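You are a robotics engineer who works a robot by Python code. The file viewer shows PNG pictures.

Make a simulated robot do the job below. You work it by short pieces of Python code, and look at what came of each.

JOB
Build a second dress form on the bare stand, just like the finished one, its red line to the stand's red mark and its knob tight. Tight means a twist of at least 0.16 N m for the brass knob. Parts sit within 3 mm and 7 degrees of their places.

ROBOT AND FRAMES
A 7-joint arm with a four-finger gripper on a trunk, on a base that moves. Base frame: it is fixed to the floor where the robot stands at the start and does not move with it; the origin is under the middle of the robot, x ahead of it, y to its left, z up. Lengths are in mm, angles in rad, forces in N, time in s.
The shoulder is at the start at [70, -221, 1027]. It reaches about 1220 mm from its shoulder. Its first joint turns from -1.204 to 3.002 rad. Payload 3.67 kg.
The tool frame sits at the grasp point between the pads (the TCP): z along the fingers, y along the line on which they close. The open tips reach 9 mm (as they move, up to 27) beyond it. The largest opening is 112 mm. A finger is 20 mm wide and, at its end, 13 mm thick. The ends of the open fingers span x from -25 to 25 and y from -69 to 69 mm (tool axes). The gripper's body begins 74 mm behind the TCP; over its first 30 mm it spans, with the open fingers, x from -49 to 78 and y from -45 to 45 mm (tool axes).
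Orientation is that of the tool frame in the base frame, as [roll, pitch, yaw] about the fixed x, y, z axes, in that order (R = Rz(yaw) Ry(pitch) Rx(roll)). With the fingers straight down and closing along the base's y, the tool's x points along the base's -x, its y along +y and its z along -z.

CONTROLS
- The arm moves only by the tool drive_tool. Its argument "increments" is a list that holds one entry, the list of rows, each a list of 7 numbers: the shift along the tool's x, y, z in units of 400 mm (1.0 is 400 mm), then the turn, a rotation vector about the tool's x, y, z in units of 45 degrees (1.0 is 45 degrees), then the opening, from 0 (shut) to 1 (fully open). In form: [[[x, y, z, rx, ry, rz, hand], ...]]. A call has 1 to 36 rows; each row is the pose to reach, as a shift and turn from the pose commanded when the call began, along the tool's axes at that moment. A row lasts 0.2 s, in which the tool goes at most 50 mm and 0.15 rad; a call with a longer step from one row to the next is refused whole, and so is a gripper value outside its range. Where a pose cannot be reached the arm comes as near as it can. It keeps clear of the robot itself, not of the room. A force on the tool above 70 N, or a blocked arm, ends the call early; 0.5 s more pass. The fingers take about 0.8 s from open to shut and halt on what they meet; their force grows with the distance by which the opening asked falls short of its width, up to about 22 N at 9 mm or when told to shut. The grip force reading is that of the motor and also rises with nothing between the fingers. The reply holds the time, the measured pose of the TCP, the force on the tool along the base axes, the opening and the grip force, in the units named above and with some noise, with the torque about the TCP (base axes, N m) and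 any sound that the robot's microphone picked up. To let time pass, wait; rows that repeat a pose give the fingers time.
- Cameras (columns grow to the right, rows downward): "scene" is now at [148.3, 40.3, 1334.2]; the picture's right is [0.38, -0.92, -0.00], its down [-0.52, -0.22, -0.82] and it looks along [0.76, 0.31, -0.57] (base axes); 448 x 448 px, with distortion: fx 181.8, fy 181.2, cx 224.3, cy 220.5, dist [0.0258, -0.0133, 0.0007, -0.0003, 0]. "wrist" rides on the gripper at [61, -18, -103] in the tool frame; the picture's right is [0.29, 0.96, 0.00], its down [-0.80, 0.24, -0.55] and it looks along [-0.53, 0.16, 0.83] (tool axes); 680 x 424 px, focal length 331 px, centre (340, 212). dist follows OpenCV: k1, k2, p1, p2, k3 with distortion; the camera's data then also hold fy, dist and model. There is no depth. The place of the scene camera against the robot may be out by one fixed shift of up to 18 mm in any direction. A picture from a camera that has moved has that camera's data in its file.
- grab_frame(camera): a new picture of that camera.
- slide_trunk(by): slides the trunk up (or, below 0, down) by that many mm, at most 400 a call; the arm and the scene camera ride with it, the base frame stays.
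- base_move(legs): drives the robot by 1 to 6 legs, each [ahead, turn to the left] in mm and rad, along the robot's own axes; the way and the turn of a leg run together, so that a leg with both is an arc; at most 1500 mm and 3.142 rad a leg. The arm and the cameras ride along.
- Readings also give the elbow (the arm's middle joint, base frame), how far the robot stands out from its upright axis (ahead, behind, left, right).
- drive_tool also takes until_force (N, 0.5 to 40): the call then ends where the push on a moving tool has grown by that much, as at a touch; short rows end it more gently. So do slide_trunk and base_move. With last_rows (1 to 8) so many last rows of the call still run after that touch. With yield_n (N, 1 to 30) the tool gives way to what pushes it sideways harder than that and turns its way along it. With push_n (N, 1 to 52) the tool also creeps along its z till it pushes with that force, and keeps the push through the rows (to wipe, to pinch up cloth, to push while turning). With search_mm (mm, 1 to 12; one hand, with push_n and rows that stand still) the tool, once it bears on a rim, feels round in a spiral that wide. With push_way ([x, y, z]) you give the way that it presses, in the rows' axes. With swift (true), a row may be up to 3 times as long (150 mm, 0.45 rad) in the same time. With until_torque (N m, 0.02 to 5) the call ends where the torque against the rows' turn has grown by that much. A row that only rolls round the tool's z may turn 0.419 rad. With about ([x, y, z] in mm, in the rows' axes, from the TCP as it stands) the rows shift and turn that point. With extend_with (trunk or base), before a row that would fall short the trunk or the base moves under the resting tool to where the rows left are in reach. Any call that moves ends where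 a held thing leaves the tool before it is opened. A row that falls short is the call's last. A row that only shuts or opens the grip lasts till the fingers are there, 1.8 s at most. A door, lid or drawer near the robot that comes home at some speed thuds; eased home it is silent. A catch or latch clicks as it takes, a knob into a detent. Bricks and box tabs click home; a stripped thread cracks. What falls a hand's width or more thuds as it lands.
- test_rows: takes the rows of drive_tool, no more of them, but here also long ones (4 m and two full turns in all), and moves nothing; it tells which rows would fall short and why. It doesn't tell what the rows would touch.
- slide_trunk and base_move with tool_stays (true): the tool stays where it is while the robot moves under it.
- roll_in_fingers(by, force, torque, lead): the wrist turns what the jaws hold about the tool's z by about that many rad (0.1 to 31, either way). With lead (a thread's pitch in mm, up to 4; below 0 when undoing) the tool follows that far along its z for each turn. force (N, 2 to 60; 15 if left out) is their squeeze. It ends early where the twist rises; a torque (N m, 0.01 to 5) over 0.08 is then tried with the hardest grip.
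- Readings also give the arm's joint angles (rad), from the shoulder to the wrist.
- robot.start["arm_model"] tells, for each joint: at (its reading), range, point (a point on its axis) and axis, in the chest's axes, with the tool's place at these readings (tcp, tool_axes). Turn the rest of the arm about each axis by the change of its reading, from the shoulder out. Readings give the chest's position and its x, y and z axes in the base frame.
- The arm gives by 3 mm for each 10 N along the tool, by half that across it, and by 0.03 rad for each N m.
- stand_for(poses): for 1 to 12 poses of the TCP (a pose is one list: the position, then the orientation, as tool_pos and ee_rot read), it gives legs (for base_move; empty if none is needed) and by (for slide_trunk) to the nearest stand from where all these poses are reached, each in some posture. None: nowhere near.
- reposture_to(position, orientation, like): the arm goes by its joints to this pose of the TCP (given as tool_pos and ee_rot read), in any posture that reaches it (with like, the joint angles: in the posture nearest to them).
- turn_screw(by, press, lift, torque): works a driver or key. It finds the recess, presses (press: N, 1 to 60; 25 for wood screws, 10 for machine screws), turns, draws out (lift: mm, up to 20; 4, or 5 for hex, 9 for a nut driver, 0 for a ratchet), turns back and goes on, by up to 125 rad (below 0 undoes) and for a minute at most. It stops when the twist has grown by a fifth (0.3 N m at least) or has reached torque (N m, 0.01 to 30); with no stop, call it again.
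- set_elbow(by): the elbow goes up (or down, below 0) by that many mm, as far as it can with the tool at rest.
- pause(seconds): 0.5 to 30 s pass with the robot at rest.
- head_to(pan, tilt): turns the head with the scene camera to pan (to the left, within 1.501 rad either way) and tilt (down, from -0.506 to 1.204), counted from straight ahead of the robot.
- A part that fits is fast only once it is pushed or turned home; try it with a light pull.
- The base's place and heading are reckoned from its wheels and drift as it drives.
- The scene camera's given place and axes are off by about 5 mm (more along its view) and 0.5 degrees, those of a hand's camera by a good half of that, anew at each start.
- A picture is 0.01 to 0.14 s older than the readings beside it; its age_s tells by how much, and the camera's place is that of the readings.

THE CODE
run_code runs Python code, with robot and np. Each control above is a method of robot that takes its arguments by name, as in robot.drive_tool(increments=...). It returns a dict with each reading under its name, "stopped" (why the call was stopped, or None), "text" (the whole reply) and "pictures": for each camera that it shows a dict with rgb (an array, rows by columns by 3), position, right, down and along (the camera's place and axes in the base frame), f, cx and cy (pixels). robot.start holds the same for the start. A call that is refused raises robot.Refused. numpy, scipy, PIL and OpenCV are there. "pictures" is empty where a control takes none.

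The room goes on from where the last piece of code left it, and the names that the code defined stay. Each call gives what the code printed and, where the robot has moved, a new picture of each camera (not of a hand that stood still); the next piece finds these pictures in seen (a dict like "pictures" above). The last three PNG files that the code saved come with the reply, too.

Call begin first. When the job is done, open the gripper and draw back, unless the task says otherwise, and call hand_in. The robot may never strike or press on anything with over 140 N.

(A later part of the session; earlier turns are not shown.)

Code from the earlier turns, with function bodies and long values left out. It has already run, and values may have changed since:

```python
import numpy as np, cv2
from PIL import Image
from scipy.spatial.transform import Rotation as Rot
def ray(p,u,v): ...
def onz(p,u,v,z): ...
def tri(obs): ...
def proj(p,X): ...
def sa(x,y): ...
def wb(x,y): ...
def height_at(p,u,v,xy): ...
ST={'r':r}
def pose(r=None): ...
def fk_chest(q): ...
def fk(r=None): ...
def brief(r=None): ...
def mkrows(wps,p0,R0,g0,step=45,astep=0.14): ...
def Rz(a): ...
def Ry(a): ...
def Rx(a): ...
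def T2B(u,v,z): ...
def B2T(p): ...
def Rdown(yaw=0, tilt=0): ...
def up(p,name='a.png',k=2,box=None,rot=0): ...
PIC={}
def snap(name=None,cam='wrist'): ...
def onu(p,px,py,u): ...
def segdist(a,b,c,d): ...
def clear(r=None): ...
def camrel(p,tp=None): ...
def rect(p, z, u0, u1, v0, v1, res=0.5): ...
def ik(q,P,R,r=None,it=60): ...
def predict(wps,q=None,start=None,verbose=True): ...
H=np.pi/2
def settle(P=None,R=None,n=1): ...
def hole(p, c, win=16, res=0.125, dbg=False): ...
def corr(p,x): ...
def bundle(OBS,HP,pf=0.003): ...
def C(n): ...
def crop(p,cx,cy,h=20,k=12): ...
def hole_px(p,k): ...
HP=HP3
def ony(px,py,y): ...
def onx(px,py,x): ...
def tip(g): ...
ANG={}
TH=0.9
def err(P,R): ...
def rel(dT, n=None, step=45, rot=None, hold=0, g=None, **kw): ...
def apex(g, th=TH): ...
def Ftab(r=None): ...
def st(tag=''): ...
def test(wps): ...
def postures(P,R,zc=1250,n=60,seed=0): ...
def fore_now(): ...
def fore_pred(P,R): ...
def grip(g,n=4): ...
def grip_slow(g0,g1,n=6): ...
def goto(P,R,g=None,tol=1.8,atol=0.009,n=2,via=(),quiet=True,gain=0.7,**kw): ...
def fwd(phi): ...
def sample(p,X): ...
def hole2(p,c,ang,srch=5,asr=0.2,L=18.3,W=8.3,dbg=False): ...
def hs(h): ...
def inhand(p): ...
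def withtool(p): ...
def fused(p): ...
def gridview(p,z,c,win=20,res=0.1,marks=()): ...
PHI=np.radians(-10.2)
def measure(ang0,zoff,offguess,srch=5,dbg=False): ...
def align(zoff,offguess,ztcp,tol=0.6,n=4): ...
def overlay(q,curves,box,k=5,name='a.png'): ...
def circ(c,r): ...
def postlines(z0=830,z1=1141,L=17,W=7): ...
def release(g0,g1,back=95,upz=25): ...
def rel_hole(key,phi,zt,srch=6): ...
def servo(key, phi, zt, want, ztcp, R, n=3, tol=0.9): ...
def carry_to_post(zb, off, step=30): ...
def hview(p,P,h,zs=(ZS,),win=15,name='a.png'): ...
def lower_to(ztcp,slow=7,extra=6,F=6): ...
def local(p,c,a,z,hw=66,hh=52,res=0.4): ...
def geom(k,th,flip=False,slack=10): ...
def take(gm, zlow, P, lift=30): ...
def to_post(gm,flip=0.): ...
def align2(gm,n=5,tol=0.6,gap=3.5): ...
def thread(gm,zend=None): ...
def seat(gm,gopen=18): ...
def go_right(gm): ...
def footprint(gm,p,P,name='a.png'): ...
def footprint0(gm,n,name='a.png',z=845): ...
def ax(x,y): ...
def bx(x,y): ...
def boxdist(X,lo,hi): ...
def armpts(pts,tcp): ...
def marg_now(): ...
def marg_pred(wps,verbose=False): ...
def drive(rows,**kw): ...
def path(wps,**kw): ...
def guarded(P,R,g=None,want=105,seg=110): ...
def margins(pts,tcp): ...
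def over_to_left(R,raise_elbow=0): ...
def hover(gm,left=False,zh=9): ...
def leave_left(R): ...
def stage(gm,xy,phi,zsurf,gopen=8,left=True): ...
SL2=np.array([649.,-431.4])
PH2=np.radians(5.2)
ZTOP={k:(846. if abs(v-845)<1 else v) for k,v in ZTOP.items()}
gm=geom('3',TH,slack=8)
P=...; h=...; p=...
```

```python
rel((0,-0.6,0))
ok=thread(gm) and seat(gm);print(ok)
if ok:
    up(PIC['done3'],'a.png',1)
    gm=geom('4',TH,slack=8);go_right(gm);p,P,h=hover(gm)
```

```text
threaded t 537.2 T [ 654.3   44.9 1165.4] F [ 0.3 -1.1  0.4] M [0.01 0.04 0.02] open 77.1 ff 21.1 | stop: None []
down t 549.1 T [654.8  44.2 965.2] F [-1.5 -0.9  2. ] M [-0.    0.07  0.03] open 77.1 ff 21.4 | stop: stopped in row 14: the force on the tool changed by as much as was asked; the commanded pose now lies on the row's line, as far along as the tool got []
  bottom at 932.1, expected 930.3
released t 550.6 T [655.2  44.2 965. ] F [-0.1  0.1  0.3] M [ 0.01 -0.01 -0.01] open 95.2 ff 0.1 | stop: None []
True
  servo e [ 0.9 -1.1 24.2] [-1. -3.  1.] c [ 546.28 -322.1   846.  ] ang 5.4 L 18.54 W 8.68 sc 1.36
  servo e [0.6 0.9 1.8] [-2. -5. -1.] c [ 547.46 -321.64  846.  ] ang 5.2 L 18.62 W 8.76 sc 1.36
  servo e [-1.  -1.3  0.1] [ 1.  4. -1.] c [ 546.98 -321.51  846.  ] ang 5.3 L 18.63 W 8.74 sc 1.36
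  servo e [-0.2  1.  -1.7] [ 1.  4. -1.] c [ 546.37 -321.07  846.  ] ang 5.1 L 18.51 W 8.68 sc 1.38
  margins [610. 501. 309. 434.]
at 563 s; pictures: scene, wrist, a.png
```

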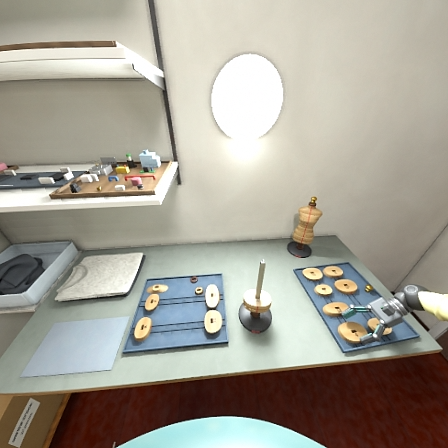

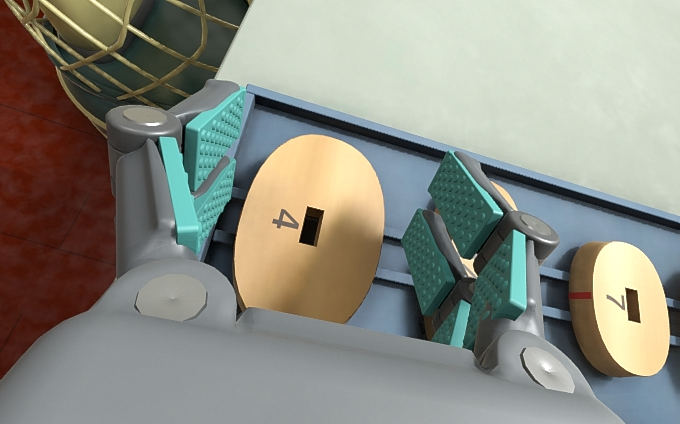

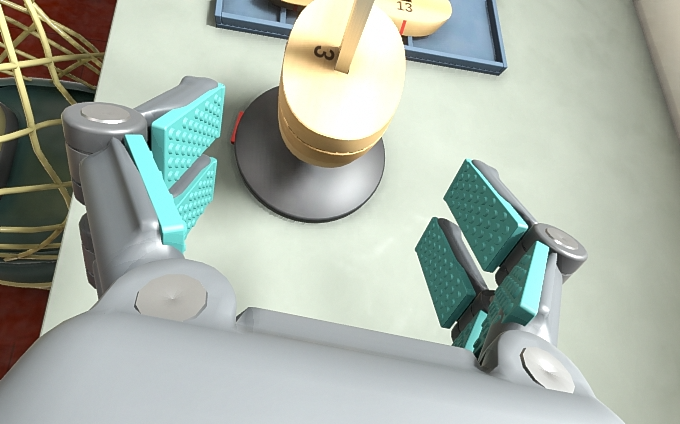

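```python
p,P,h=take(gm,834.5,P);up(p,'b.png',1)
p,P,h=to_post(gm);hview(p,P,h)
```

```text
at depth t 566.1 T [ 549.4 -321.6  868.6] F [ 0.3 -0.4  0.7] M [ 0.01  0.02 -0.01] open 82.0 ff 0.0 | stop: None []
  hole-tcp [ -2.    0.  -22.6] want [-2.3  0.7  0. ]
shut t 568.4 T [ 549.6 -321.8  868.9] F [ 0.4 -0.2  1.6] M [-0.    0.02  0.06] open 74.0 ff 22.4 | stop: None []
lifted t 570.6 T [ 549.7 -320.9  898.5] F [ 0.3  0.2 -0.4] M [-0.01 -0.02 -0.01] open 74.0 ff 21.6 | stop: None []
  in hand c [ -2.42   0.42 -22.67] ang 5.2 L 18.53 W 8.70 sc 1.26
  in-hand change [ 0.6 -0.7  0. ] c [ -1.57   0.36 -22.67] ang -10.2 L 18.23 W 8.54 sc 0.79
  aligned 3 [-0.   0.7 -0.2] [ 2.  5. -3.]
at 582 s; pictures: scene, wrist, b.png, a.png
```

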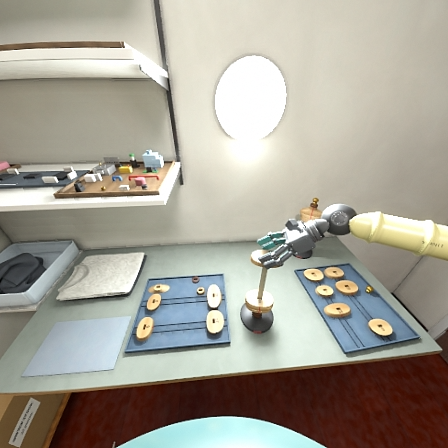

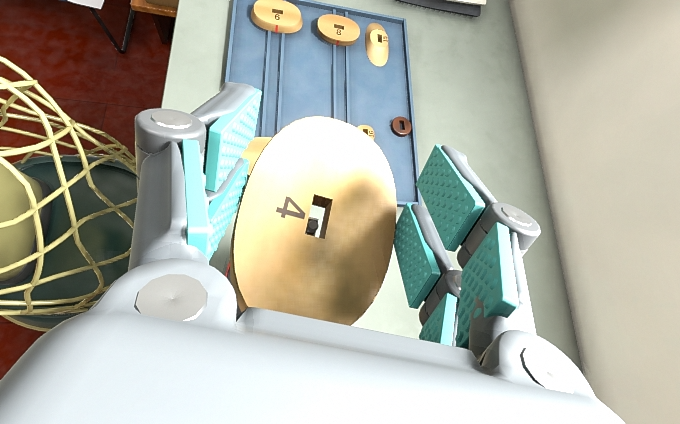

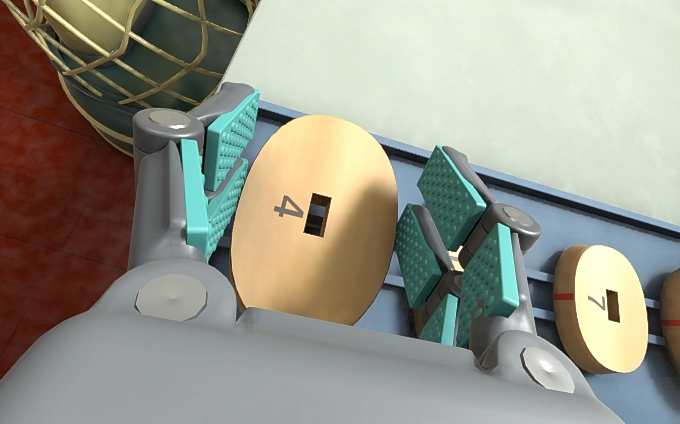

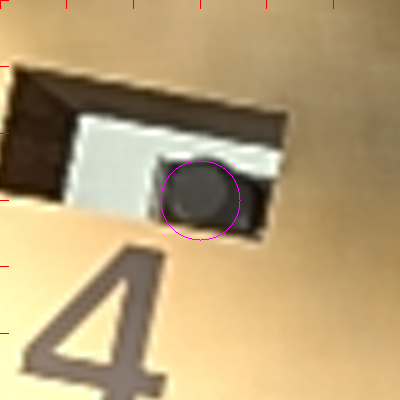

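```python
gm['zb']+=2
rel(-1.66*fwd(PHI-H)+[0,0,1],rot=-0.042*fwd(PHI),hold=1)
settle();p=snap();f=fused(p);P,R=f['tool'];P=B2T(P);st()
h=hole2(inhand(f),B2T(R@gm['ct'])-[0,0,2],PHI,srch=3,asr=0.08);print(hs(h),P+h['c']);hview(p,P,h)
```

```text
t 583.0 T [ 651.9   44.8 1203.7] F [-0.2 -0.1 -0.5] M [-0.01  0.03 -0.04] open 73.2 ff 19.6 | stop: None []
c [ -0.27   0.84 -24.74] ang -10.7 L 18.53 W 8.72 sc 0.74 [ 650.87   45.69 1178.26]
at 583 s; pictures: scene, wrist, a.png
```

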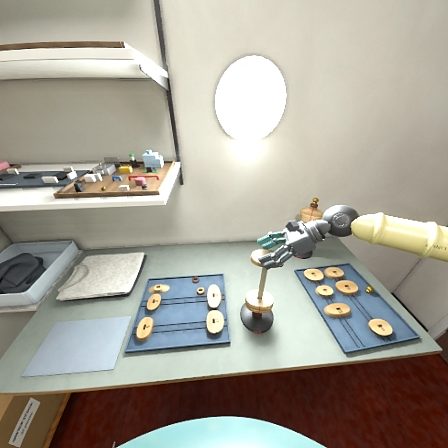

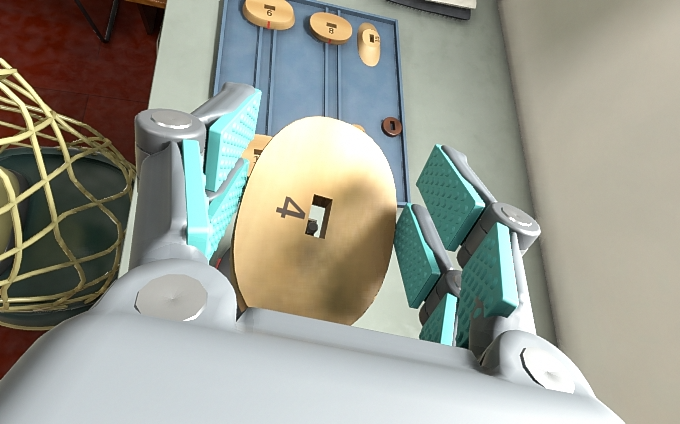

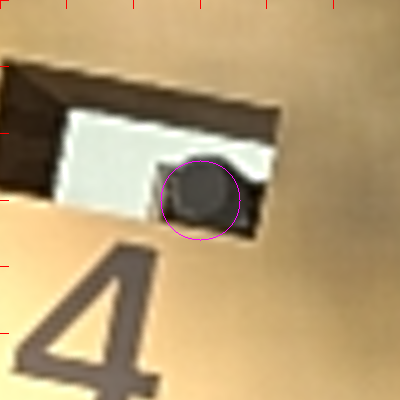

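```python
rel((0.4,0,0))
ok=thread(gm);p=snap();up(p,'a.png',1)
ok=ok and seat(gm);print(ok)
```

```text
threaded t 590.4 T [ 652.8   44.2 1170.4] F [-0.8  0.2  0.4] M [-0.01  0.02 -0.01] open 73.2 ff 20.3 | stop: None []
down t 601.8 T [652.3  43.4 984.6] F [-1.  -0.   1.1] M [-0.   -0.03 -0.01] open 73.2 ff 19.9 | stop: stopped in row 15: the force on the tool changed by as much as was asked; the commanded pose now lies on the row's line, as far along as the tool got []
  bottom at 944.9, expected 945.3
released t 603.5 T [652.1  42.9 984.5] F [-0.1 -0.1  0.2] M [-0.07 -0.03 -0.01] open 92.3 ff 0.0 | stop: None []
True
at 606 s; pictures: scene, wrist, a.png
```

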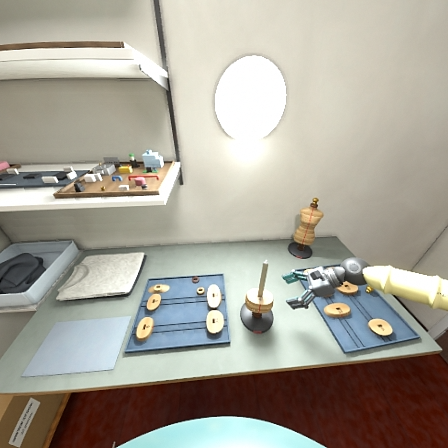

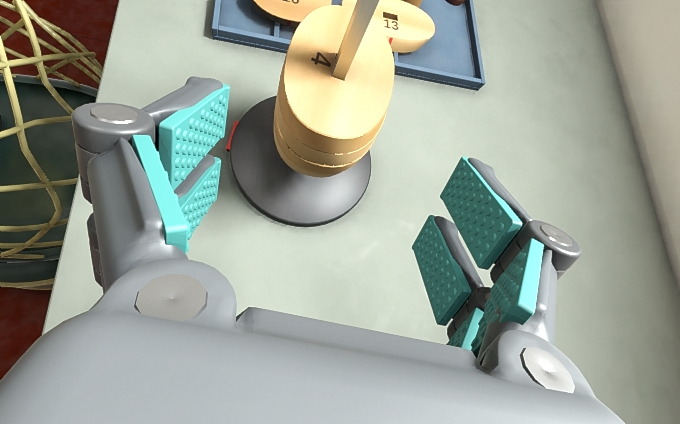

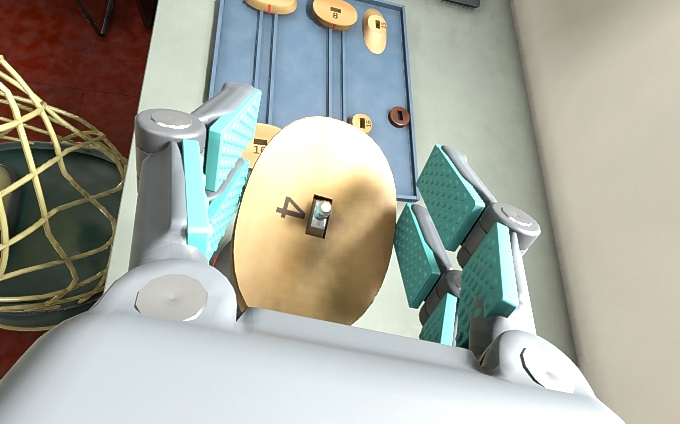

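```python
up(PIC['done4'],'a.png',1)
gm=geom('5',0,slack=8);go_right(gm);p,P,h=hover(gm)
p,P,h=take(gm,833.5,P,lift=28)
```

```text
servo e [-0.6  1.4 25.6] [-1. -4. -2.] c [ 841.52 -415.81  846.  ] ang 4.9 L 18.50 W 8.66 sc 0.97
  servo e [ 0.  -0.3 -0.1] [ 1.  4. -2.] c [ 842.39 -415.48  846.  ] ang 4.9 L 18.66 W 8.76 sc 0.91
  margins [605. 216.  45. 403.]
at depth t 617.3 T [ 843.2 -415.4  856.6] F [-0.9 -1.5  1. ] M [ 0.03 -0.07 -0.04] open 78.4 ff 0.0 | stop: None []
  hole-tcp [ -0.4   0.2 -10.3] want [-1.2 -0.1  0. ]
shut t 620.0 T [ 843.2 -415.5  856.5] F [0.1 0.  1.9] M [-0.08 -0.05  0.  ] open 69.4 ff 21.3 | stop: None []
lifted t 622.4 T [ 843.4 -413.7  884.1] F [ 0.4 -0.1 -0.8] M [0.02 0.03 0.  ] open 69.4 ff 21.8 | stop: None []
  in hand c [ -1.49   0.05 -10.38] ang 5.1 L 18.46 W 8.68 sc 0.91
at 622 s; pictures: scene, wrist, a.png
```

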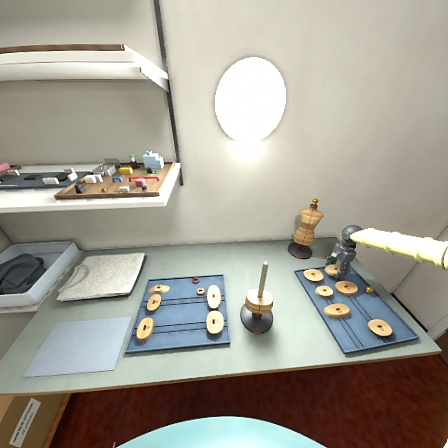

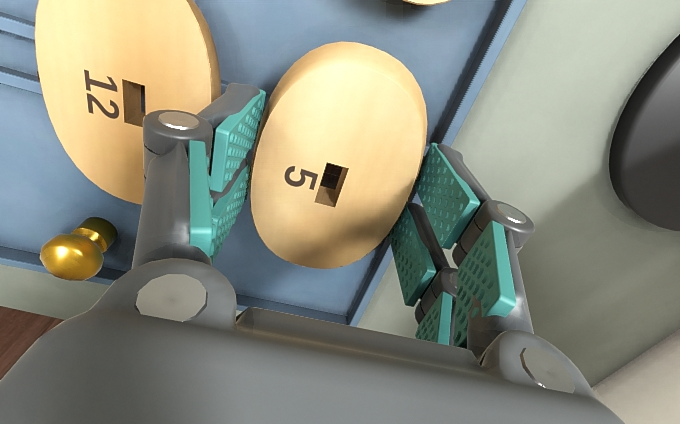

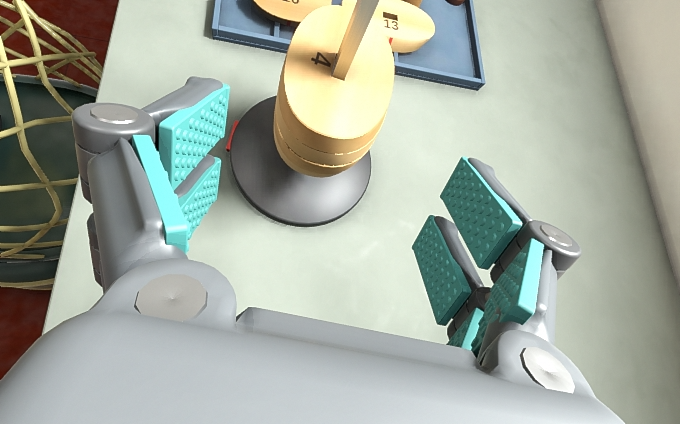

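```python
rel((0,0,18))
stage(gm,SL2,PH2,831,left=False)
def regrip_and_bring(k,zlow=828.5,slack=9,first=True):
    gm=geom(k,TH,slack=slack)
    goto(T2B(*(HP[k][:2]-gm['want'][:2]),945),gm['R'],g=gm['g'],n=0)
    p,P,h=hover(gm)
    assert abs(h['ang']-gm['phi'])<0.035
    p,P,h=take(gm,zlow,P)
    p,P,h=to_post(gm);hview(p,P,h);return gm
gm=regrip_and_bring('5')
```

```text
set down t 635.8 T [ 651.3 -430.4  856.5] F [0.9 0.1 0.3] M [ 0.03 -0.   -0.01] open 69.4 ff 21.6 | stop: stopped in row 15: the force on the tool changed by as much as was asked; the commanded pose now lies on the row's line, as far along as the tool got []
  expected z 856.4
open t 639.2 T [ 651.2 -430.5  856.3] F [ 0.  0. -0.] M [ 0.02 -0.01 -0.01] open 77.9 ff 0.1 | stop: None []
  goto [ 650.3 -432.9  945. ] err [1.1 5.8 1.6] [-6. -3. -1.]
  servo e [-1.5 -3.7 23.3] [-4.  2. -1.] c [ 649.71 -429.79  846.  ] ang 5.3 L 18.44 W 8.58 sc 1.11
  servo e [ 0.5 -0.7 -1. ] [ 6. -3.  5.] c [ 649.48 -428.81  846.  ] ang 5.1 L 18.44 W 8.62 sc 1.08
  margins [620. 399. 242. 451.]
at depth t 652.5 T [ 650.9 -432.4  863.8] F [-0.6 -0.7  0. ] M [ 0.01 -0.01  0.03] open 78.8 ff 0.1 | stop: None []
  hole-tcp [ -1.7   2.5 -17.5] want [-1.3  1.5  0. ]
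shut t 655.2 T [ 650.9 -430.7  863.2] F [-0.1  0.2  0.2] M [ 0.   -0.02 -0.01] open 70.6 ff 21.0 | stop: None []
lifted t 657.5 T [ 651.7 -431.6  893. ] F [ 0.1 -0.  -0.3] M [ 0.02  0.   -0.03] open 70.6 ff 21.5 | stop: None []
  in hand c [ -1.71   2.38 -17.78] ang 5.3 L 18.47 W 8.67 sc 0.89
  in-hand change [ 0.3 -1.5  0. ] c [ -0.59   1.2  -17.78] ang -10.1 L 18.56 W 8.70 sc 0.72
  !! moved in the hand
  aligned 1 [-0.2 -0.4 -0.7] [ 2.  5. -5.]
at 668 s; pictures: scene, wrist, a.png
```

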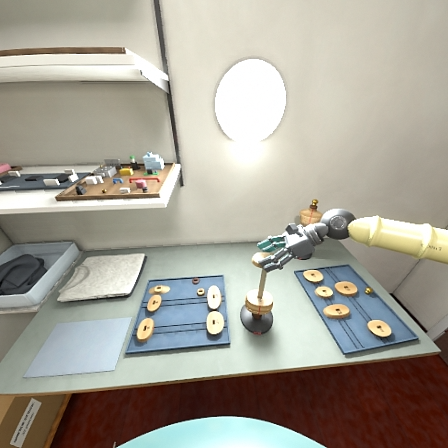

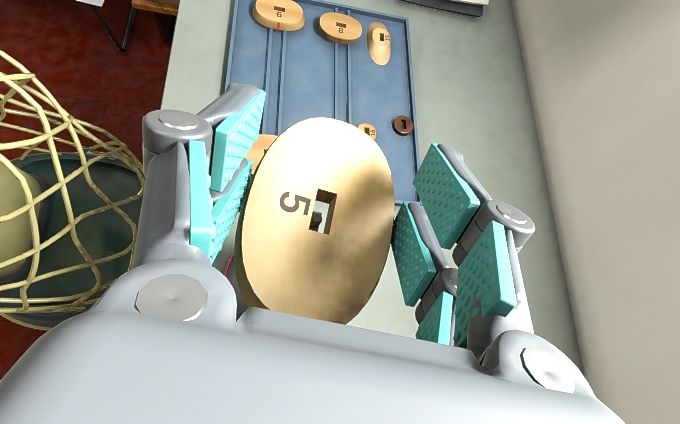

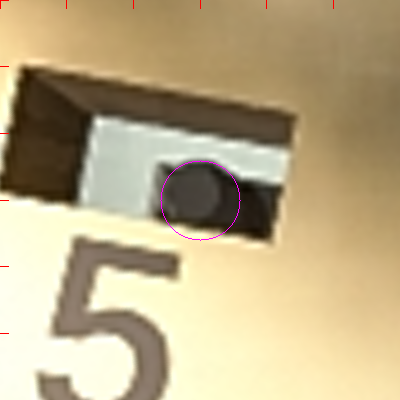

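```python
rel(0.8*fwd(PHI))
ok=thread(gm);p=snap();up(p,'a.png',1)
ok=ok and seat(gm);print(ok)
```

```text
stop with bottom at 1143.0 [-0.1  2.3 -0.5]
threaded t 677.9 T [ 652.8   43.1 1161.5] F [ 0.3  0.2 -0.1] M [ 0.05 -0.04  0.01] open 70.2 ff 20.6 | stop: None []
down t 687.8 T [653.2  42.7 994.9] F [-1.6  0.4  2. ] M [ 0.01 -0.01  0.04] open 70.2 ff 21.4 | stop: stopped in row 10: the force on the tool changed by as much as was asked; the commanded pose now lies on the row's line, as far along as the tool got []
  bottom at 962.1, expected 960.3
released t 689.5 T [653.5  42.9 994.5] F [-0.1  0.2 -0.1] M [0.02 0.02 0.  ] open 88.0 ff 0.0 | stop: None []
True
at 692 s; pictures: scene, wrist, a.png
```

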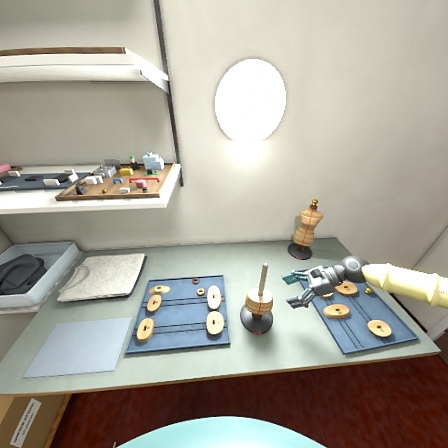

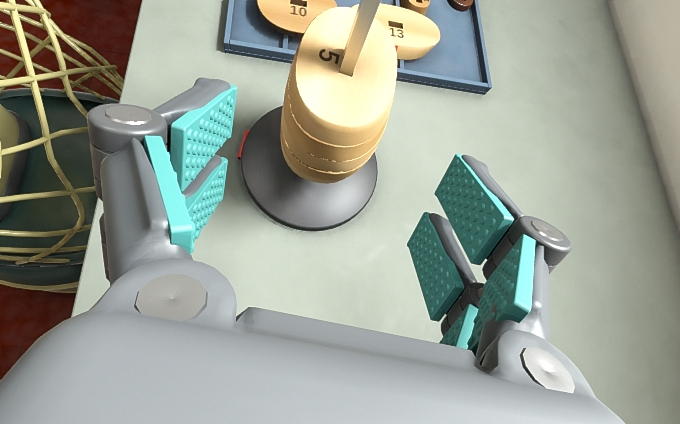

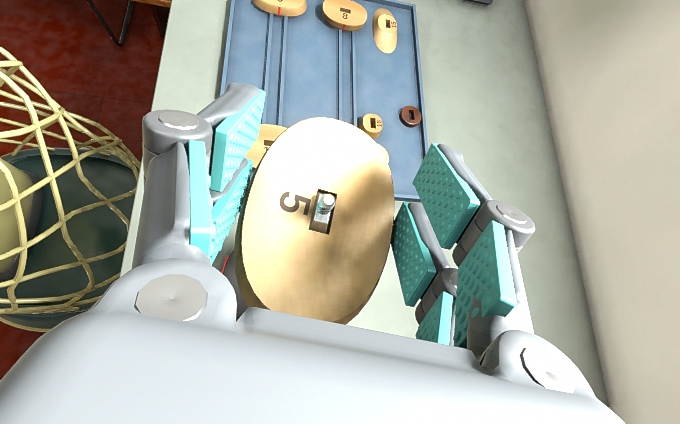

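```python
gm=geom('6',0,slack=8)
over_to_left(gm['R'])
xy=HP['6'][:2]-gm['want'][:2]
marg_pred([(T2B(*xy,895),gm['R']),(T2B(*xy,857),gm['R'])],True)
```

```text
guarded -> [ 561.  291. 1100.] [111. 449. 367. 172.]
  guarded -> [578. 320. 916.] [157. 419. 366.  89.]
   to [623. 509. 895.] shelf,wall,form,post [ 60. 403. 373.  96.] q [ 1.69 -0.09  1.03  1.68  1.64  1.01 -1.4 ] elbow [ 660.  100. 1367.] e 0.000
   to [623. 509. 857.] shelf,wall,form,post [ 73. 403. 434. 112.] q [ 1.65 -0.11  1.    1.65  1.61  0.99 -1.39] elbow [ 660.  108. 1342.] e 0.000
at 703 s; pictures: scene, wrist
```

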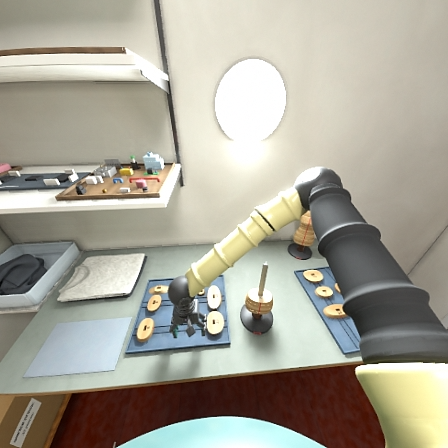

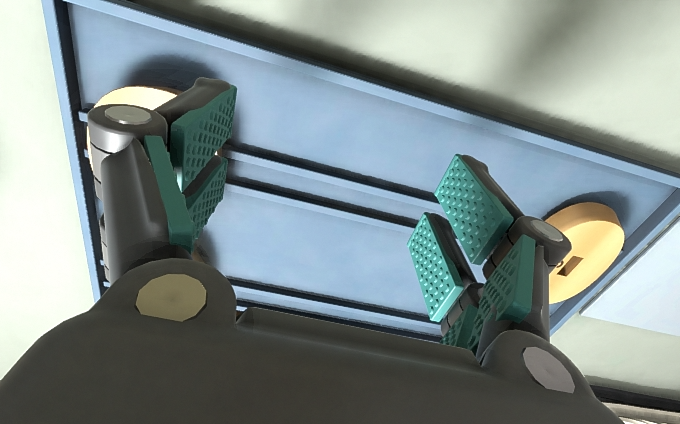

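```python
guarded.__defaults__=(None,85,110)
p,P,h=hover(gm,left=True)
p,P,h=take(gm,833.5,P,lift=28)
```

```text
guarded -> [620. 508. 897.] [ 58. 403. 437. 133.]
  servo e [-2.3 -2.2 17.3] [-5.  1.  1.] c [622.15 509.99 846.  ] ang 90.8 L 18.48 W 8.60 sc 0.86
  servo e [ 1.1 -0.2 -0.3] [ 1. -3.  0.] c [623.57 510.12 846.  ] ang 90.7 L 18.59 W 8.71 sc 0.97
  servo e [ 0.5  0.9 -0.9] [ 1. -2.  0.] c [622.7  509.88 846.  ] ang 90.8 L 18.48 W 8.65 sc 0.91
  servo e [-0.1  0.9 -0.6] [ 2. -2.  1.] c [622.56 509.67 846.  ] ang 90.8 L 18.44 W 8.67 sc 0.98
  margins [ 65. 402. 437. 125.]
at depth t 714.5 T [623.  511.4 858.3] F [ 0.4 -0.4  1.1] M [ 0.03 -0.   -0.01] open 72.4 ff 0.0 | stop: None []
  hole-tcp [ -0.6  -1.5 -12.1] want [ 0.  -0.6  0. ]
shut t 717.0 T [623.1 510.3 859.1] F [-0.3  0.1  0.4] M [ 0.03 -0.01  0.02] open 61.5 ff 21.0 | stop: None []
lifted t 719.2 T [622.7 511.4 887.1] F [ 0.2 -0.2 -0.7] M [-0.03  0.01  0.  ] open 61.5 ff 21.5 | stop: None []
  in hand c [ -0.29  -0.48 -12.18] ang 90.7 L 18.34 W 8.63 sc 0.77
at 719 s; pictures: scene, wrist
```

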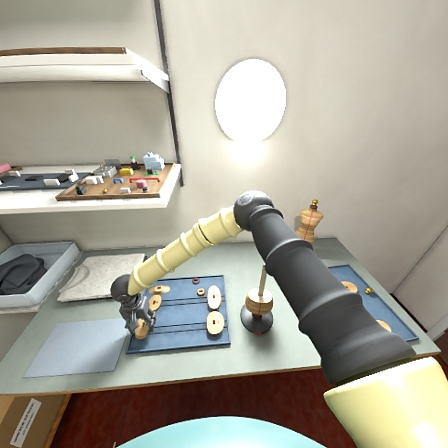

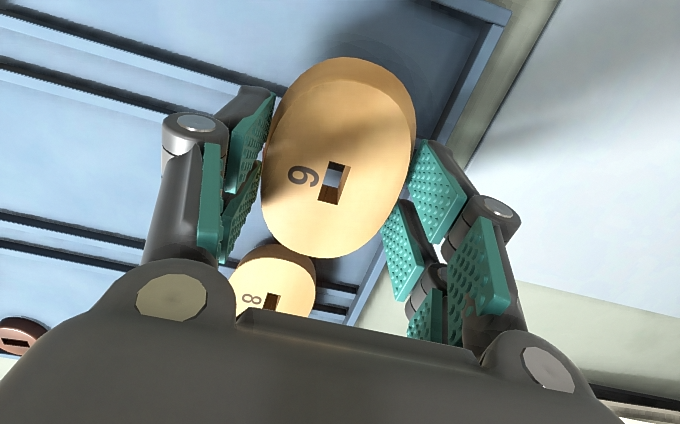

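```python
guarded(T2B(590,400,895),gm['R'],seg=80)
ST['r']=robot.pause(seconds=4)
p,P,h=measure(gm['phi'],gm['zoff'],gm['want']);st();print(hs(h))
```

```text
t 721.1 pos [391.5, 615.7, 894.3] rot [3.138, 0.004, -2.744] F [0.8, 0.4, 1.1] M [-0.02, -0.02, -0.03] open 47.9 ff 0.1 
  q [1.744, 0.042, 0.974, 1.904, 1.541, 0.956, -1.299] elbow [602.0, 281.9, 1391.6] chest [-19.4, 239.0, 1323.1] stopped stopped in row 2: the held thing left the tool; the commanded pose is now the measured one
   ["joints allow a turn about the tool's z of: [4.363, -1.571]", 'stops so far: 2, the hardest at 111 N', 'stopped in row 2: the held thing left the tool; the commanded pose is now the measured one']
Traceback (most recent call last):
  File "code72", line 49, in guarded
    path([(Pk,Rk,G['g'] if g is None else g/112)],step=35)
    ~~~~^^^^^^^^^^^^^^^^^^^^^^^^^^^^^^^^^^^^^^^^^^^^^^^^^^
  File "code72", line 39, in path
    return _path(wps,**kw)
  File "code6", line 21, in path
    return drive(rows,**kw)
  File "code72", line 31, in drive
    brief();raise RuntimeError(r['stopped'])
            ^^^^^^^^^^^^^^^^^^^^^^^^^^^^^^^^
RuntimeError: stopped in row 2: the held thing left the tool; the commanded pose is now the measured one
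at 721 s; pictures: scene, wrist
```

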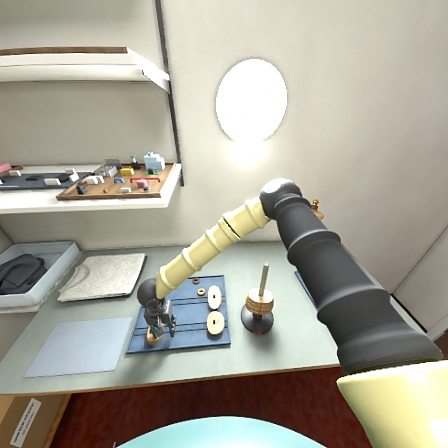

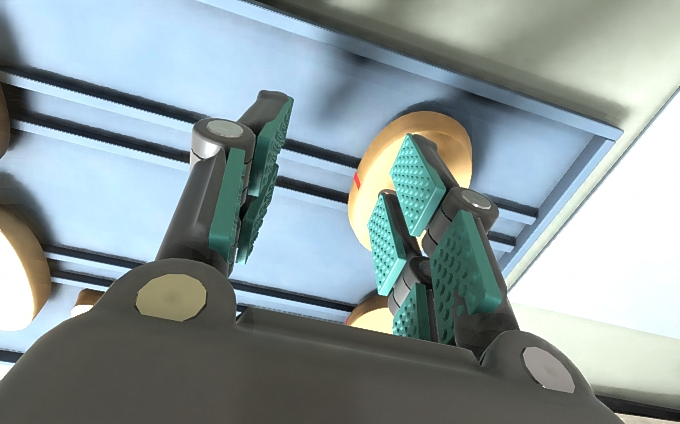

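```python
rel((0,0,12),g=100,hold=3)
guarded(T2B(600,465,905),gm['R']);settle();p=snap('s6a')
f=fused(p);h=hole2(f,np.array([620,478,846.]),H,srch=18,asr=0.3);print(hs(h))
Image.fromarray(rect(f,831,540,700,380,570,0.25)).save('a.png')
```

```text
guarded -> [601. 462. 907.] [ 76. 407. 418. 131.]
c [612.38 469.32 846.  ] ang 91.0 L 18.43 W 8.59 sc 0.96
at 723 s; pictures: scene, wrist, a.png
```

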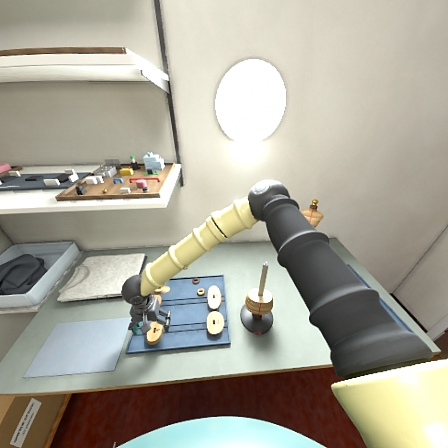

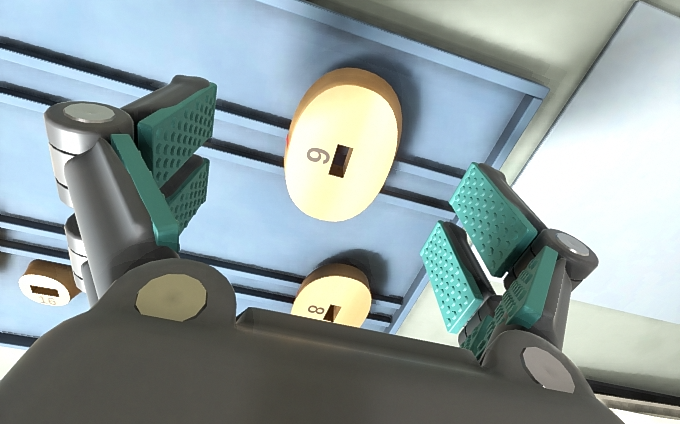

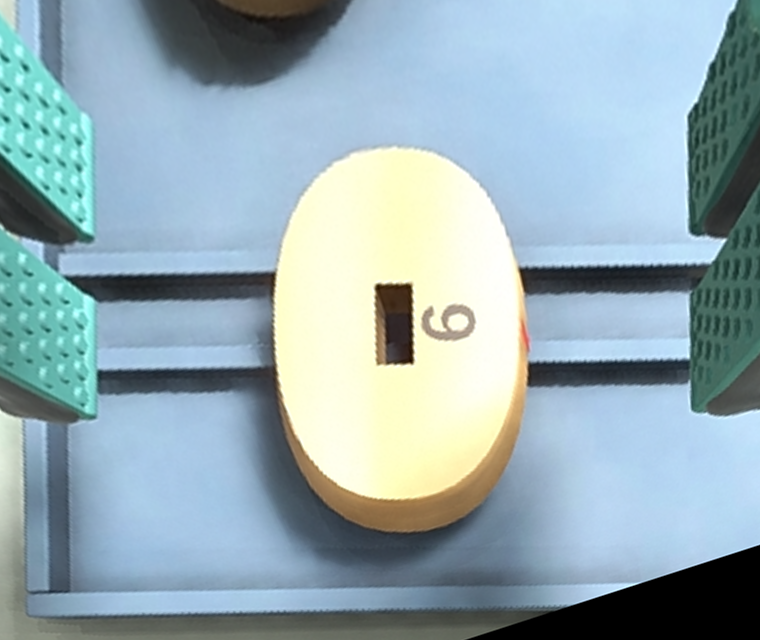

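```python
HP['6']=h['c'].copy();ANG['6']=h['ang']
def shuffle(k,xy,phi_new,zlow=833.,lift=2.5,slack=8,flip=False,left=True,dphi=None):
    gm=geom(k,0,slack=slack,flip=flip);p,P,h=hover(gm,left=left)
    z=zlow-gm['dz'];d=P[2]-z
    rel((0,0,-d),n=int(np.ceil(d/1.3)),until_force=2.5);st('at depth')
    if ST['r']['stopped']:
        if B2T(pose()[0])[2]-z>3.5: raise RuntimeError('early touch')
        rel((0,0,1.0))
    grip_slow(gm['g'],gm['w']-7,6);st('shut')
    rel((0,0,lift),n=2)
    dphi=phi_new-h['ang'] if dphi is None else dphi;P=B2T(pose()[0])
    tgt=np.array(xy)-(Rz(dphi)@gm['want'])[:2]
    rel(np.r_[tgt-P[:2],0],rot=(0,0,dphi),n=max(int(abs(dphi)/0.11)+1,int(np.linalg.norm(tgt-P[:2])/6)+1),hold=1);st('moved')
    return gm
gm=shuffle('6',(623,455),0.)
p,P,h=measure(0,ZTOP['6']+2.5-B2T(pose()[0])[2],(0,0));print(hs(h),P+h['c'])
```

```text
guarded -> [613. 471. 898.] [ 72. 403. 419. 128.]
  servo e [-0.4  1.2 18.8] [-5.  3. -3.] c [612.57 469.8  846.  ] ang 91.2 L 18.49 W 8.63 sc 1.06
  servo e [-0.4  1.5  0.3] [-5.  2. -3.] c [612.1  469.82 846.  ] ang 91.0 L 18.52 W 8.69 sc 1.15
  servo e [-0.2 -0.2  0.3] [ 4.  1. -5.] c [613.17 470.25 846.  ] ang 90.9 L 18.57 W 8.69 sc 1.12
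  margins [ 83. 402. 415. 116.]
at depth t 731.2 T [611.9 471.5 855.8] F [-0.  -0.5  0.6] M [ 0.04 -0.02  0.  ] open 71.7 ff 0.1 | stop: None []
shut t 733.8 T [612.3 470.1 858.1] F [-0.3 -0.5  2.3] M [-0.06 -0.08 -0.03] open 61.9 ff 13.1 | stop: None []
moved t 738.0 T [622.5 454.4 859.6] F [-0.  -0.1 -0.4] M [-0.01  0.01 -0.01] open 61.9 ff 12.7 | stop: None []
c [ -0.52   0.61 -11.1 ] ang -0.0 L 18.31 W 8.59 sc 1.43 [622.54 454.72 847.76]
at 738 s; pictures: scene, wrist
```

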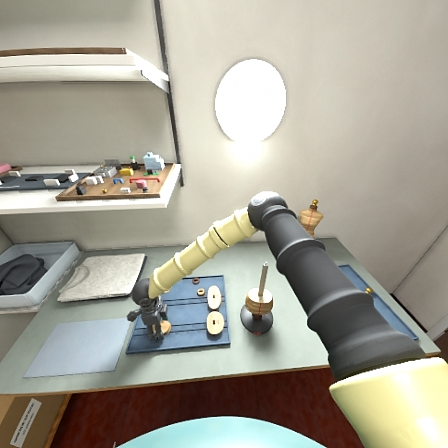

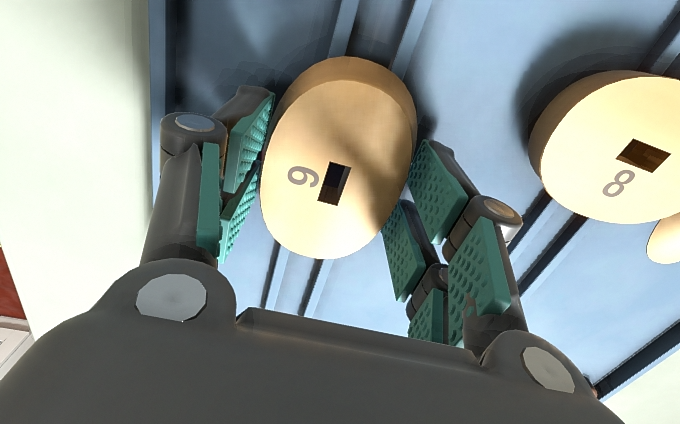

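```python
def put_and_deep(gm,phi_new,flip=False,zlow=828.2,zt=846.):
    k=gm['k'];rel((0,0,-6),n=8,until_force=2.0);st('set')
    grip_slow(gm['w']-2,gm['w']+9,4)
    HP[k]=np.r_[B2T(pose()[0])[:2],zt];ANG[k]=phi_new;ZTOP[k]=zt
    g2=geom(k,0,slack=9,flip=flip)
    p,P,h=rel_hole(k,phi_new,zt);HP[k]=h['c'].copy();print(hs(h))
    return g2,take(g2,zlow,P,lift=16)
gm,(p,P,h)=put_and_deep(gm,0.)
rel((-15,-30,10),step=20);rel((15,30,0),step=20);ST['r']=robot.pause(seconds=2)
p,P,h=measure(gm['phi'],gm['zoff'],gm['want']);st();print(hs(h))
```

```text
set t 739.6 T [623.7 455.4 857.4] F [-0.4  0.3  1. ] M [ 0.01 -0.01  0.01] open 61.9 ff 12.5 | stop: stopped in row 3: the force on the tool changed by as much as was asked; the commanded pose now lies on the row's line, as far along as the tool got []
c [623.34 455.08 846.  ] ang 0.0 L 18.35 W 8.57 sc 1.38
at depth t 743.1 T [622.  453.6 854.2] F [-0.4 -0.  -0.1] M [-0.03  0.   -0.04] open 72.5 ff 0.0 | stop: None []
  hole-tcp [-0.3  0.1 -7.1] want [-0.6 -0.   0. ]
shut t 745.3 T [622.5 453.5 854.2] F [-0.3  0.1  0.5] M [-0.01 -0.03  0.  ] open 63.0 ff 21.4 | stop: None []
lifted t 747.0 T [623.2 455.1 869.9] F [ 0.3  0.3 -0.3] M [-0.02  0.03  0.02] open 63.0 ff 22.2 | stop: None []
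  in hand c [-0.48 -0.22 -7.7 ] ang 0.1 L 18.48 W 8.64 sc 1.29
 t 751.2 T [623.9 455.8 877.7] F [ 0.2 -0.1 -0.2] M [ 0.01 -0.    0.  ] open 63.0 ff 21.4 | stop: None []
c [-0.51 -0.21 -7.7 ] ang 0.2 L 18.53 W 8.69 sc 0.99
at 751 s; pictures: scene, wrist
```

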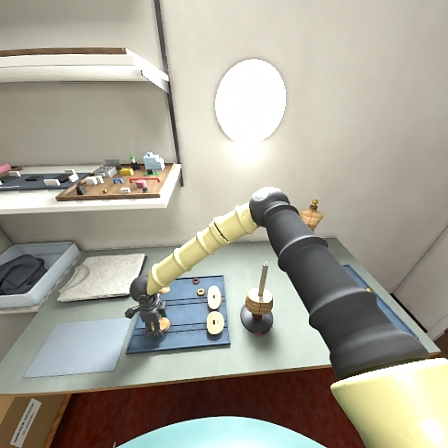

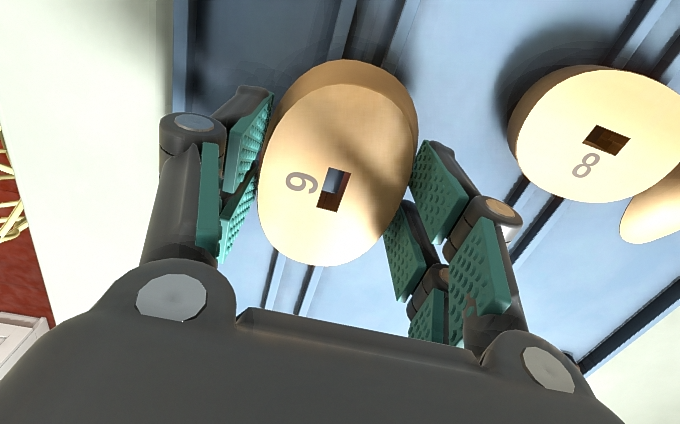

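```python
rel((0,0,20))
stage(gm,SL2,PH2,831)
gm=regrip_and_bring('6',zlow=828.0)
```

```text
guarded -> [580. 330. 905.] [152. 414. 366.  90.]
  guarded -> [ 562.  289. 1099.] [111. 463. 446. 206.]
  guarded -> [ 531.  229. 1282.] [148. 527. 536. 290.]
set down t 770.8 T [ 648.8 -431.1  857.6] F [-0.8 -0.5  0. ] M [ 0.04 -0.04  0.  ] open 63.0 ff 21.8 | stop: stopped in row 10: the force on the tool changed by as much as was asked; the commanded pose now lies on the row's line, as far along as the tool got []
  expected z 853.7
open t 773.1 T [ 648.3 -431.4  857.6] F [ 0.1 -0.   0.2] M [-0.03  0.02 -0.04] open 71.1 ff 0.0 | stop: None []
  goto [ 649.8 -433.9  945. ] err [0.1 2.3 2.5] [2. 0. 3.]
  servo e [ 0.9 -2.3 24.9] [5. 3. 3.] c [ 648.35 -429.22  846.  ] ang 5.3 L 18.55 W 8.62 sc 1.18
  servo e [ 0.  -0.3 -0.2] [-2. -2.  1.] c [ 648.56 -429.57  846.  ] ang 5.4 L 18.54 W 8.66 sc 1.16
  margins [619. 400. 242. 450.]
at depth t 786.3 T [ 650.4 -430.4  862.8] F [-0.6 -0.1 -0.4] M [-0.01  0.   -0.01] open 73.1 ff 0.1 | stop: None []
  hole-tcp [ -0.5   1.3 -16.4] want [-0.8  2.5  0. ]
shut t 789.2 T [ 650.6 -430.9  863.1] F [ 0.  -0.4  0.9] M [-0.05  0.07  0.05] open 63.0 ff 21.5 | stop: None []
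lifted t 791.7 T [ 648.6 -430.8  891.7] F [-0.  -0.3 -0. ] M [-0.03 -0.01 -0.05] open 63.0 ff 21.3 | stop: None []
  in hand c [ -0.62   1.95 -16.58] ang 5.2 L 18.39 W 8.66 sc 0.99
  in-hand change [-0.1 -0.1  0. ] c [ -0.14   1.91 -16.58] ang -10.3 L 18.78 W 8.70 sc 0.67
  aligned 4 [ 0.   0.3 -0.8] [ 2. -0.  5.]
at 805 s; pictures: scene, wrist, a.png
```

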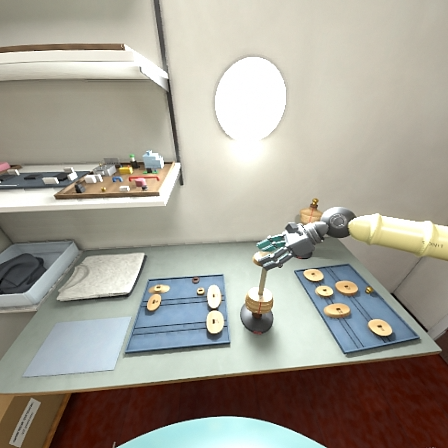

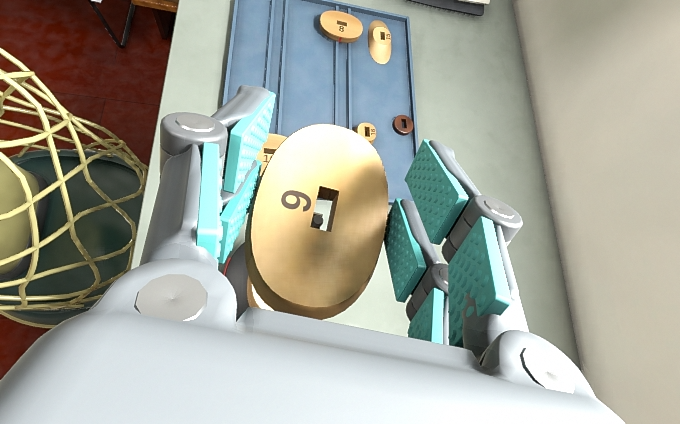

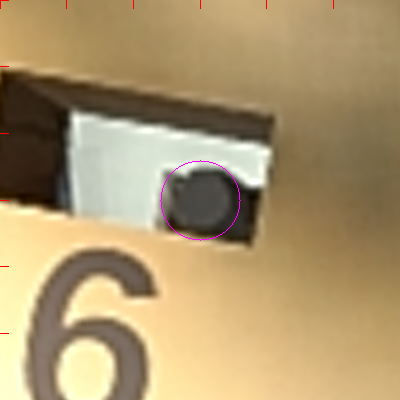

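```python
rel(-0.4*fwd(PHI))
ok=thread(gm) and seat(gm);print(ok)
def fetch_right(k,zlow=828.2,slack=9):
    gm=geom(k,TH,slack=slack);go_right(gm);p,P,h=hover(gm)
    assert abs(h['ang']-gm['phi'])<0.035
    p,P,h=take(gm,zlow,P)
    p,P,h=to_post(gm);hview(p,P,h);return gm
if ok:
    up(PIC['done6'],'b.png',1)
    gm=fetch_right('7')
```

```text
threaded t 812.6 T [ 651.8   42.  1163. ] F [-0.1 -0.3 -0.8] M [-0.   -0.01 -0.02] open 63.0 ff 21.2 | stop: None []
down t 821.5 T [ 651.2   42.4 1009.3] F [1.3 2.3 1.3] M [ 0.05 -0.04  0.02] open 63.0 ff 21.9 | stop: stopped in row 8: the force on the tool changed by as much as was asked; the commanded pose now lies on the row's line, as far along as the tool got []
  bottom at 977.7, expected 975.3
released t 823.2 T [ 651.3   42.6 1009.8] F [-0.2  0.2  0.3] M [-0.   -0.01  0.01] open 81.5 ff 0.2 | stop: None []
True
  servo e [-1.2 -3.1 22.8] [-4. -0.  3.] c [ 739.39 -304.84  846.  ] ang 5.3 L 18.48 W 8.66 sc 1.18
  servo e [-0.4 -0.4  0.5] [-5. -1.  1.] c [ 738.53 -305.6   846.  ] ang 5.3 L 18.46 W 8.66 sc 1.20
  margins [605. 311. 119. 423.]
at depth t 836.6 T [ 738.4 -308.5  864.1] F [ 0.1  0.3 -0.7] M [-0.04  0.02  0.01] open 65.7 ff 0.1 | stop: None []
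  hole-tcp [  0.7   3.7 -17.6] want [0.3 3.4 0. ]
shut t 839.3 T [ 738.1 -307.8  864.2] F [ 0.1 -0.  -0. ] M [-0.02  0.01 -0.02] open 56.0 ff 21.1 | stop: None []
lifted t 841.6 T [ 738.5 -310.5  894.7] F [ 0.2  0.2 -0.8] M [ 0.   -0.02 -0.01] open 56.0 ff 20.9 | stop: None []
  in hand c [  0.23   3.71 -17.91] ang 5.4 L 18.60 W 8.71 sc 1.05
  in-hand change [-0.  -0.2  0. ] c [  1.14   3.39 -17.9 ] ang -10.3 L 18.83 W 8.74 sc 0.67
  aligned 3 [ 0.2  0.8 -0.1] [-4. -2.  1.]
at 853 s; pictures: scene, wrist, b.png, a.png
```

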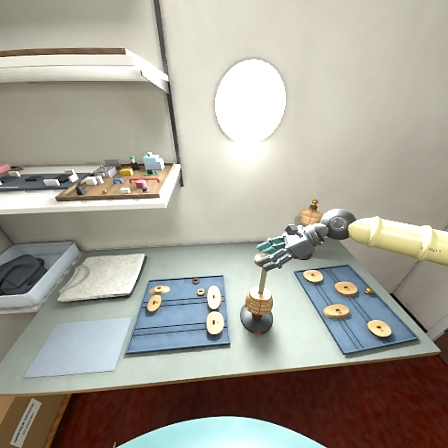

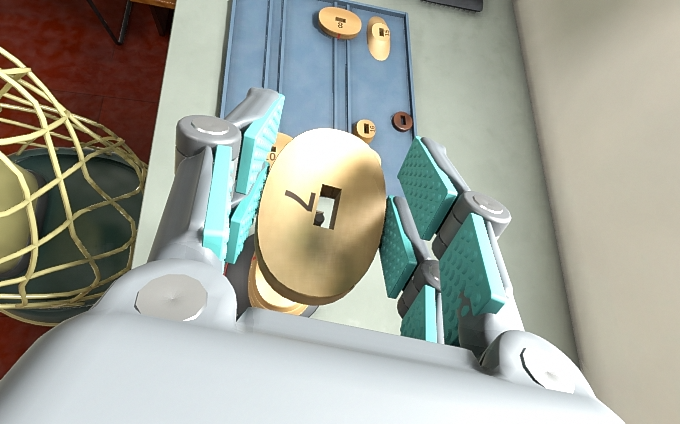

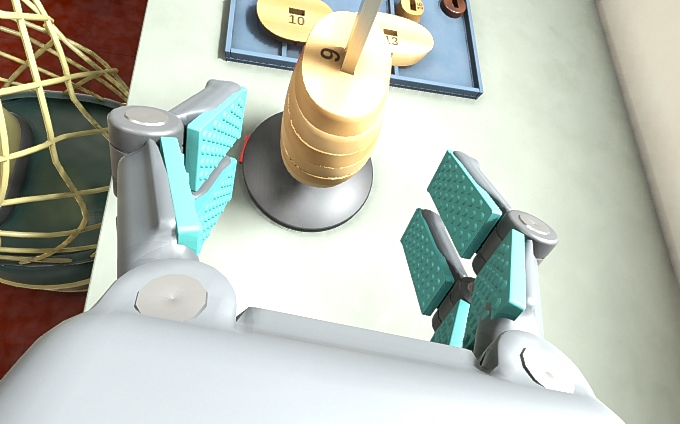

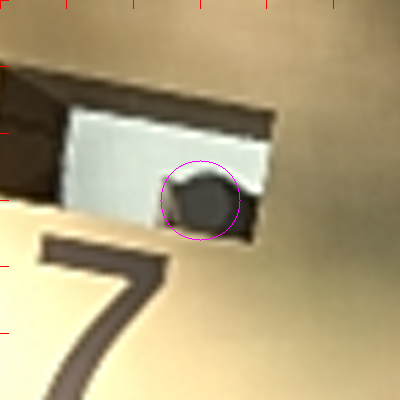

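```python
rel((-0.3,-0.6,0))
ok=thread(gm) and seat(gm);print(ok)
if ok:
    up(PIC['done7'],'b.png',1)
    gm=geom('8',0,slack=9)
    over_to_left(gm['R'])
    xy=HP['8'][:2]-gm['want'][:2]
    marg_pred([(T2B(660,420,895),gm['R']),(T2B(*xy,893),gm['R']),(T2B(*xy,857),gm['R'])],True)
    footprint0(gm,'l4')
```

```text
threaded t 860.0 T [ 650.7   42.1 1164. ] F [ 0.8 -0.5 -0.8] M [ 0.06 -0.02 -0.02] open 56.0 ff 20.7 | stop: None []
down t 868.3 T [ 650.4   41.7 1026.4] F [-0.9 -0.3  2.2] M [-0.02 -0.04  0.  ] open 55.6 ff 20.1 | stop: stopped in row 8: the force on the tool changed by as much as was asked; the commanded pose now lies on the row's line, as far along as the tool got []
  bottom at 993.5, expected 990.3
released t 870.0 T [ 650.9   41.8 1026.2] F [-0.2 -0.1 -0. ] M [0.03 0.02 0.03] open 74.1 ff 0.1 | stop: None []
True
  guarded -> [ 559.  289. 1100.] [113. 448. 353. 162.]
t 882.7 pos [413.5, 497.5, 1008.0] rot [3.14, -0.001, -2.793] F [0.1, 0.3, 0.3] M [0.0, -0.01, 0.03] open 74.1 ff 0.1 
  q [1.813, 0.358, 1.117, 2.192, 1.55, 1.14, -1.286] elbow [643.6, 124.3, 1429.9] chest [-18.3, 238.1, 1325.7] stopped None
   ['stops so far: 2, the hardest at 111 N']
Traceback (most recent call last):
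  File "code92", line 7, in <module>
    over_to_left(gm['R'])
    ~~~~~~~~~~~~^^^^^^^^^
  File "code74", line 7, in over_to_left
    guarded(T2B(560,290,1100),R);guarded(T2B(580,320,915),R)
                                 ~~~~~~~^^^^^^^^^^^^^^^^^^^^
  File "code72", line 48, in guarded
    if m[3]<60 or m[:3].min()<40: brief();raise RuntimeError('clearance %s'%m.round())
                                          ^^^^^^^^^^^^^^^^^^^^^^^^^^^^^^^^^^^^^^^^^^^^
RuntimeError: clearance [142. 416. 318.  53.]
at 883 s; pictures: scene, wrist, b.png
```

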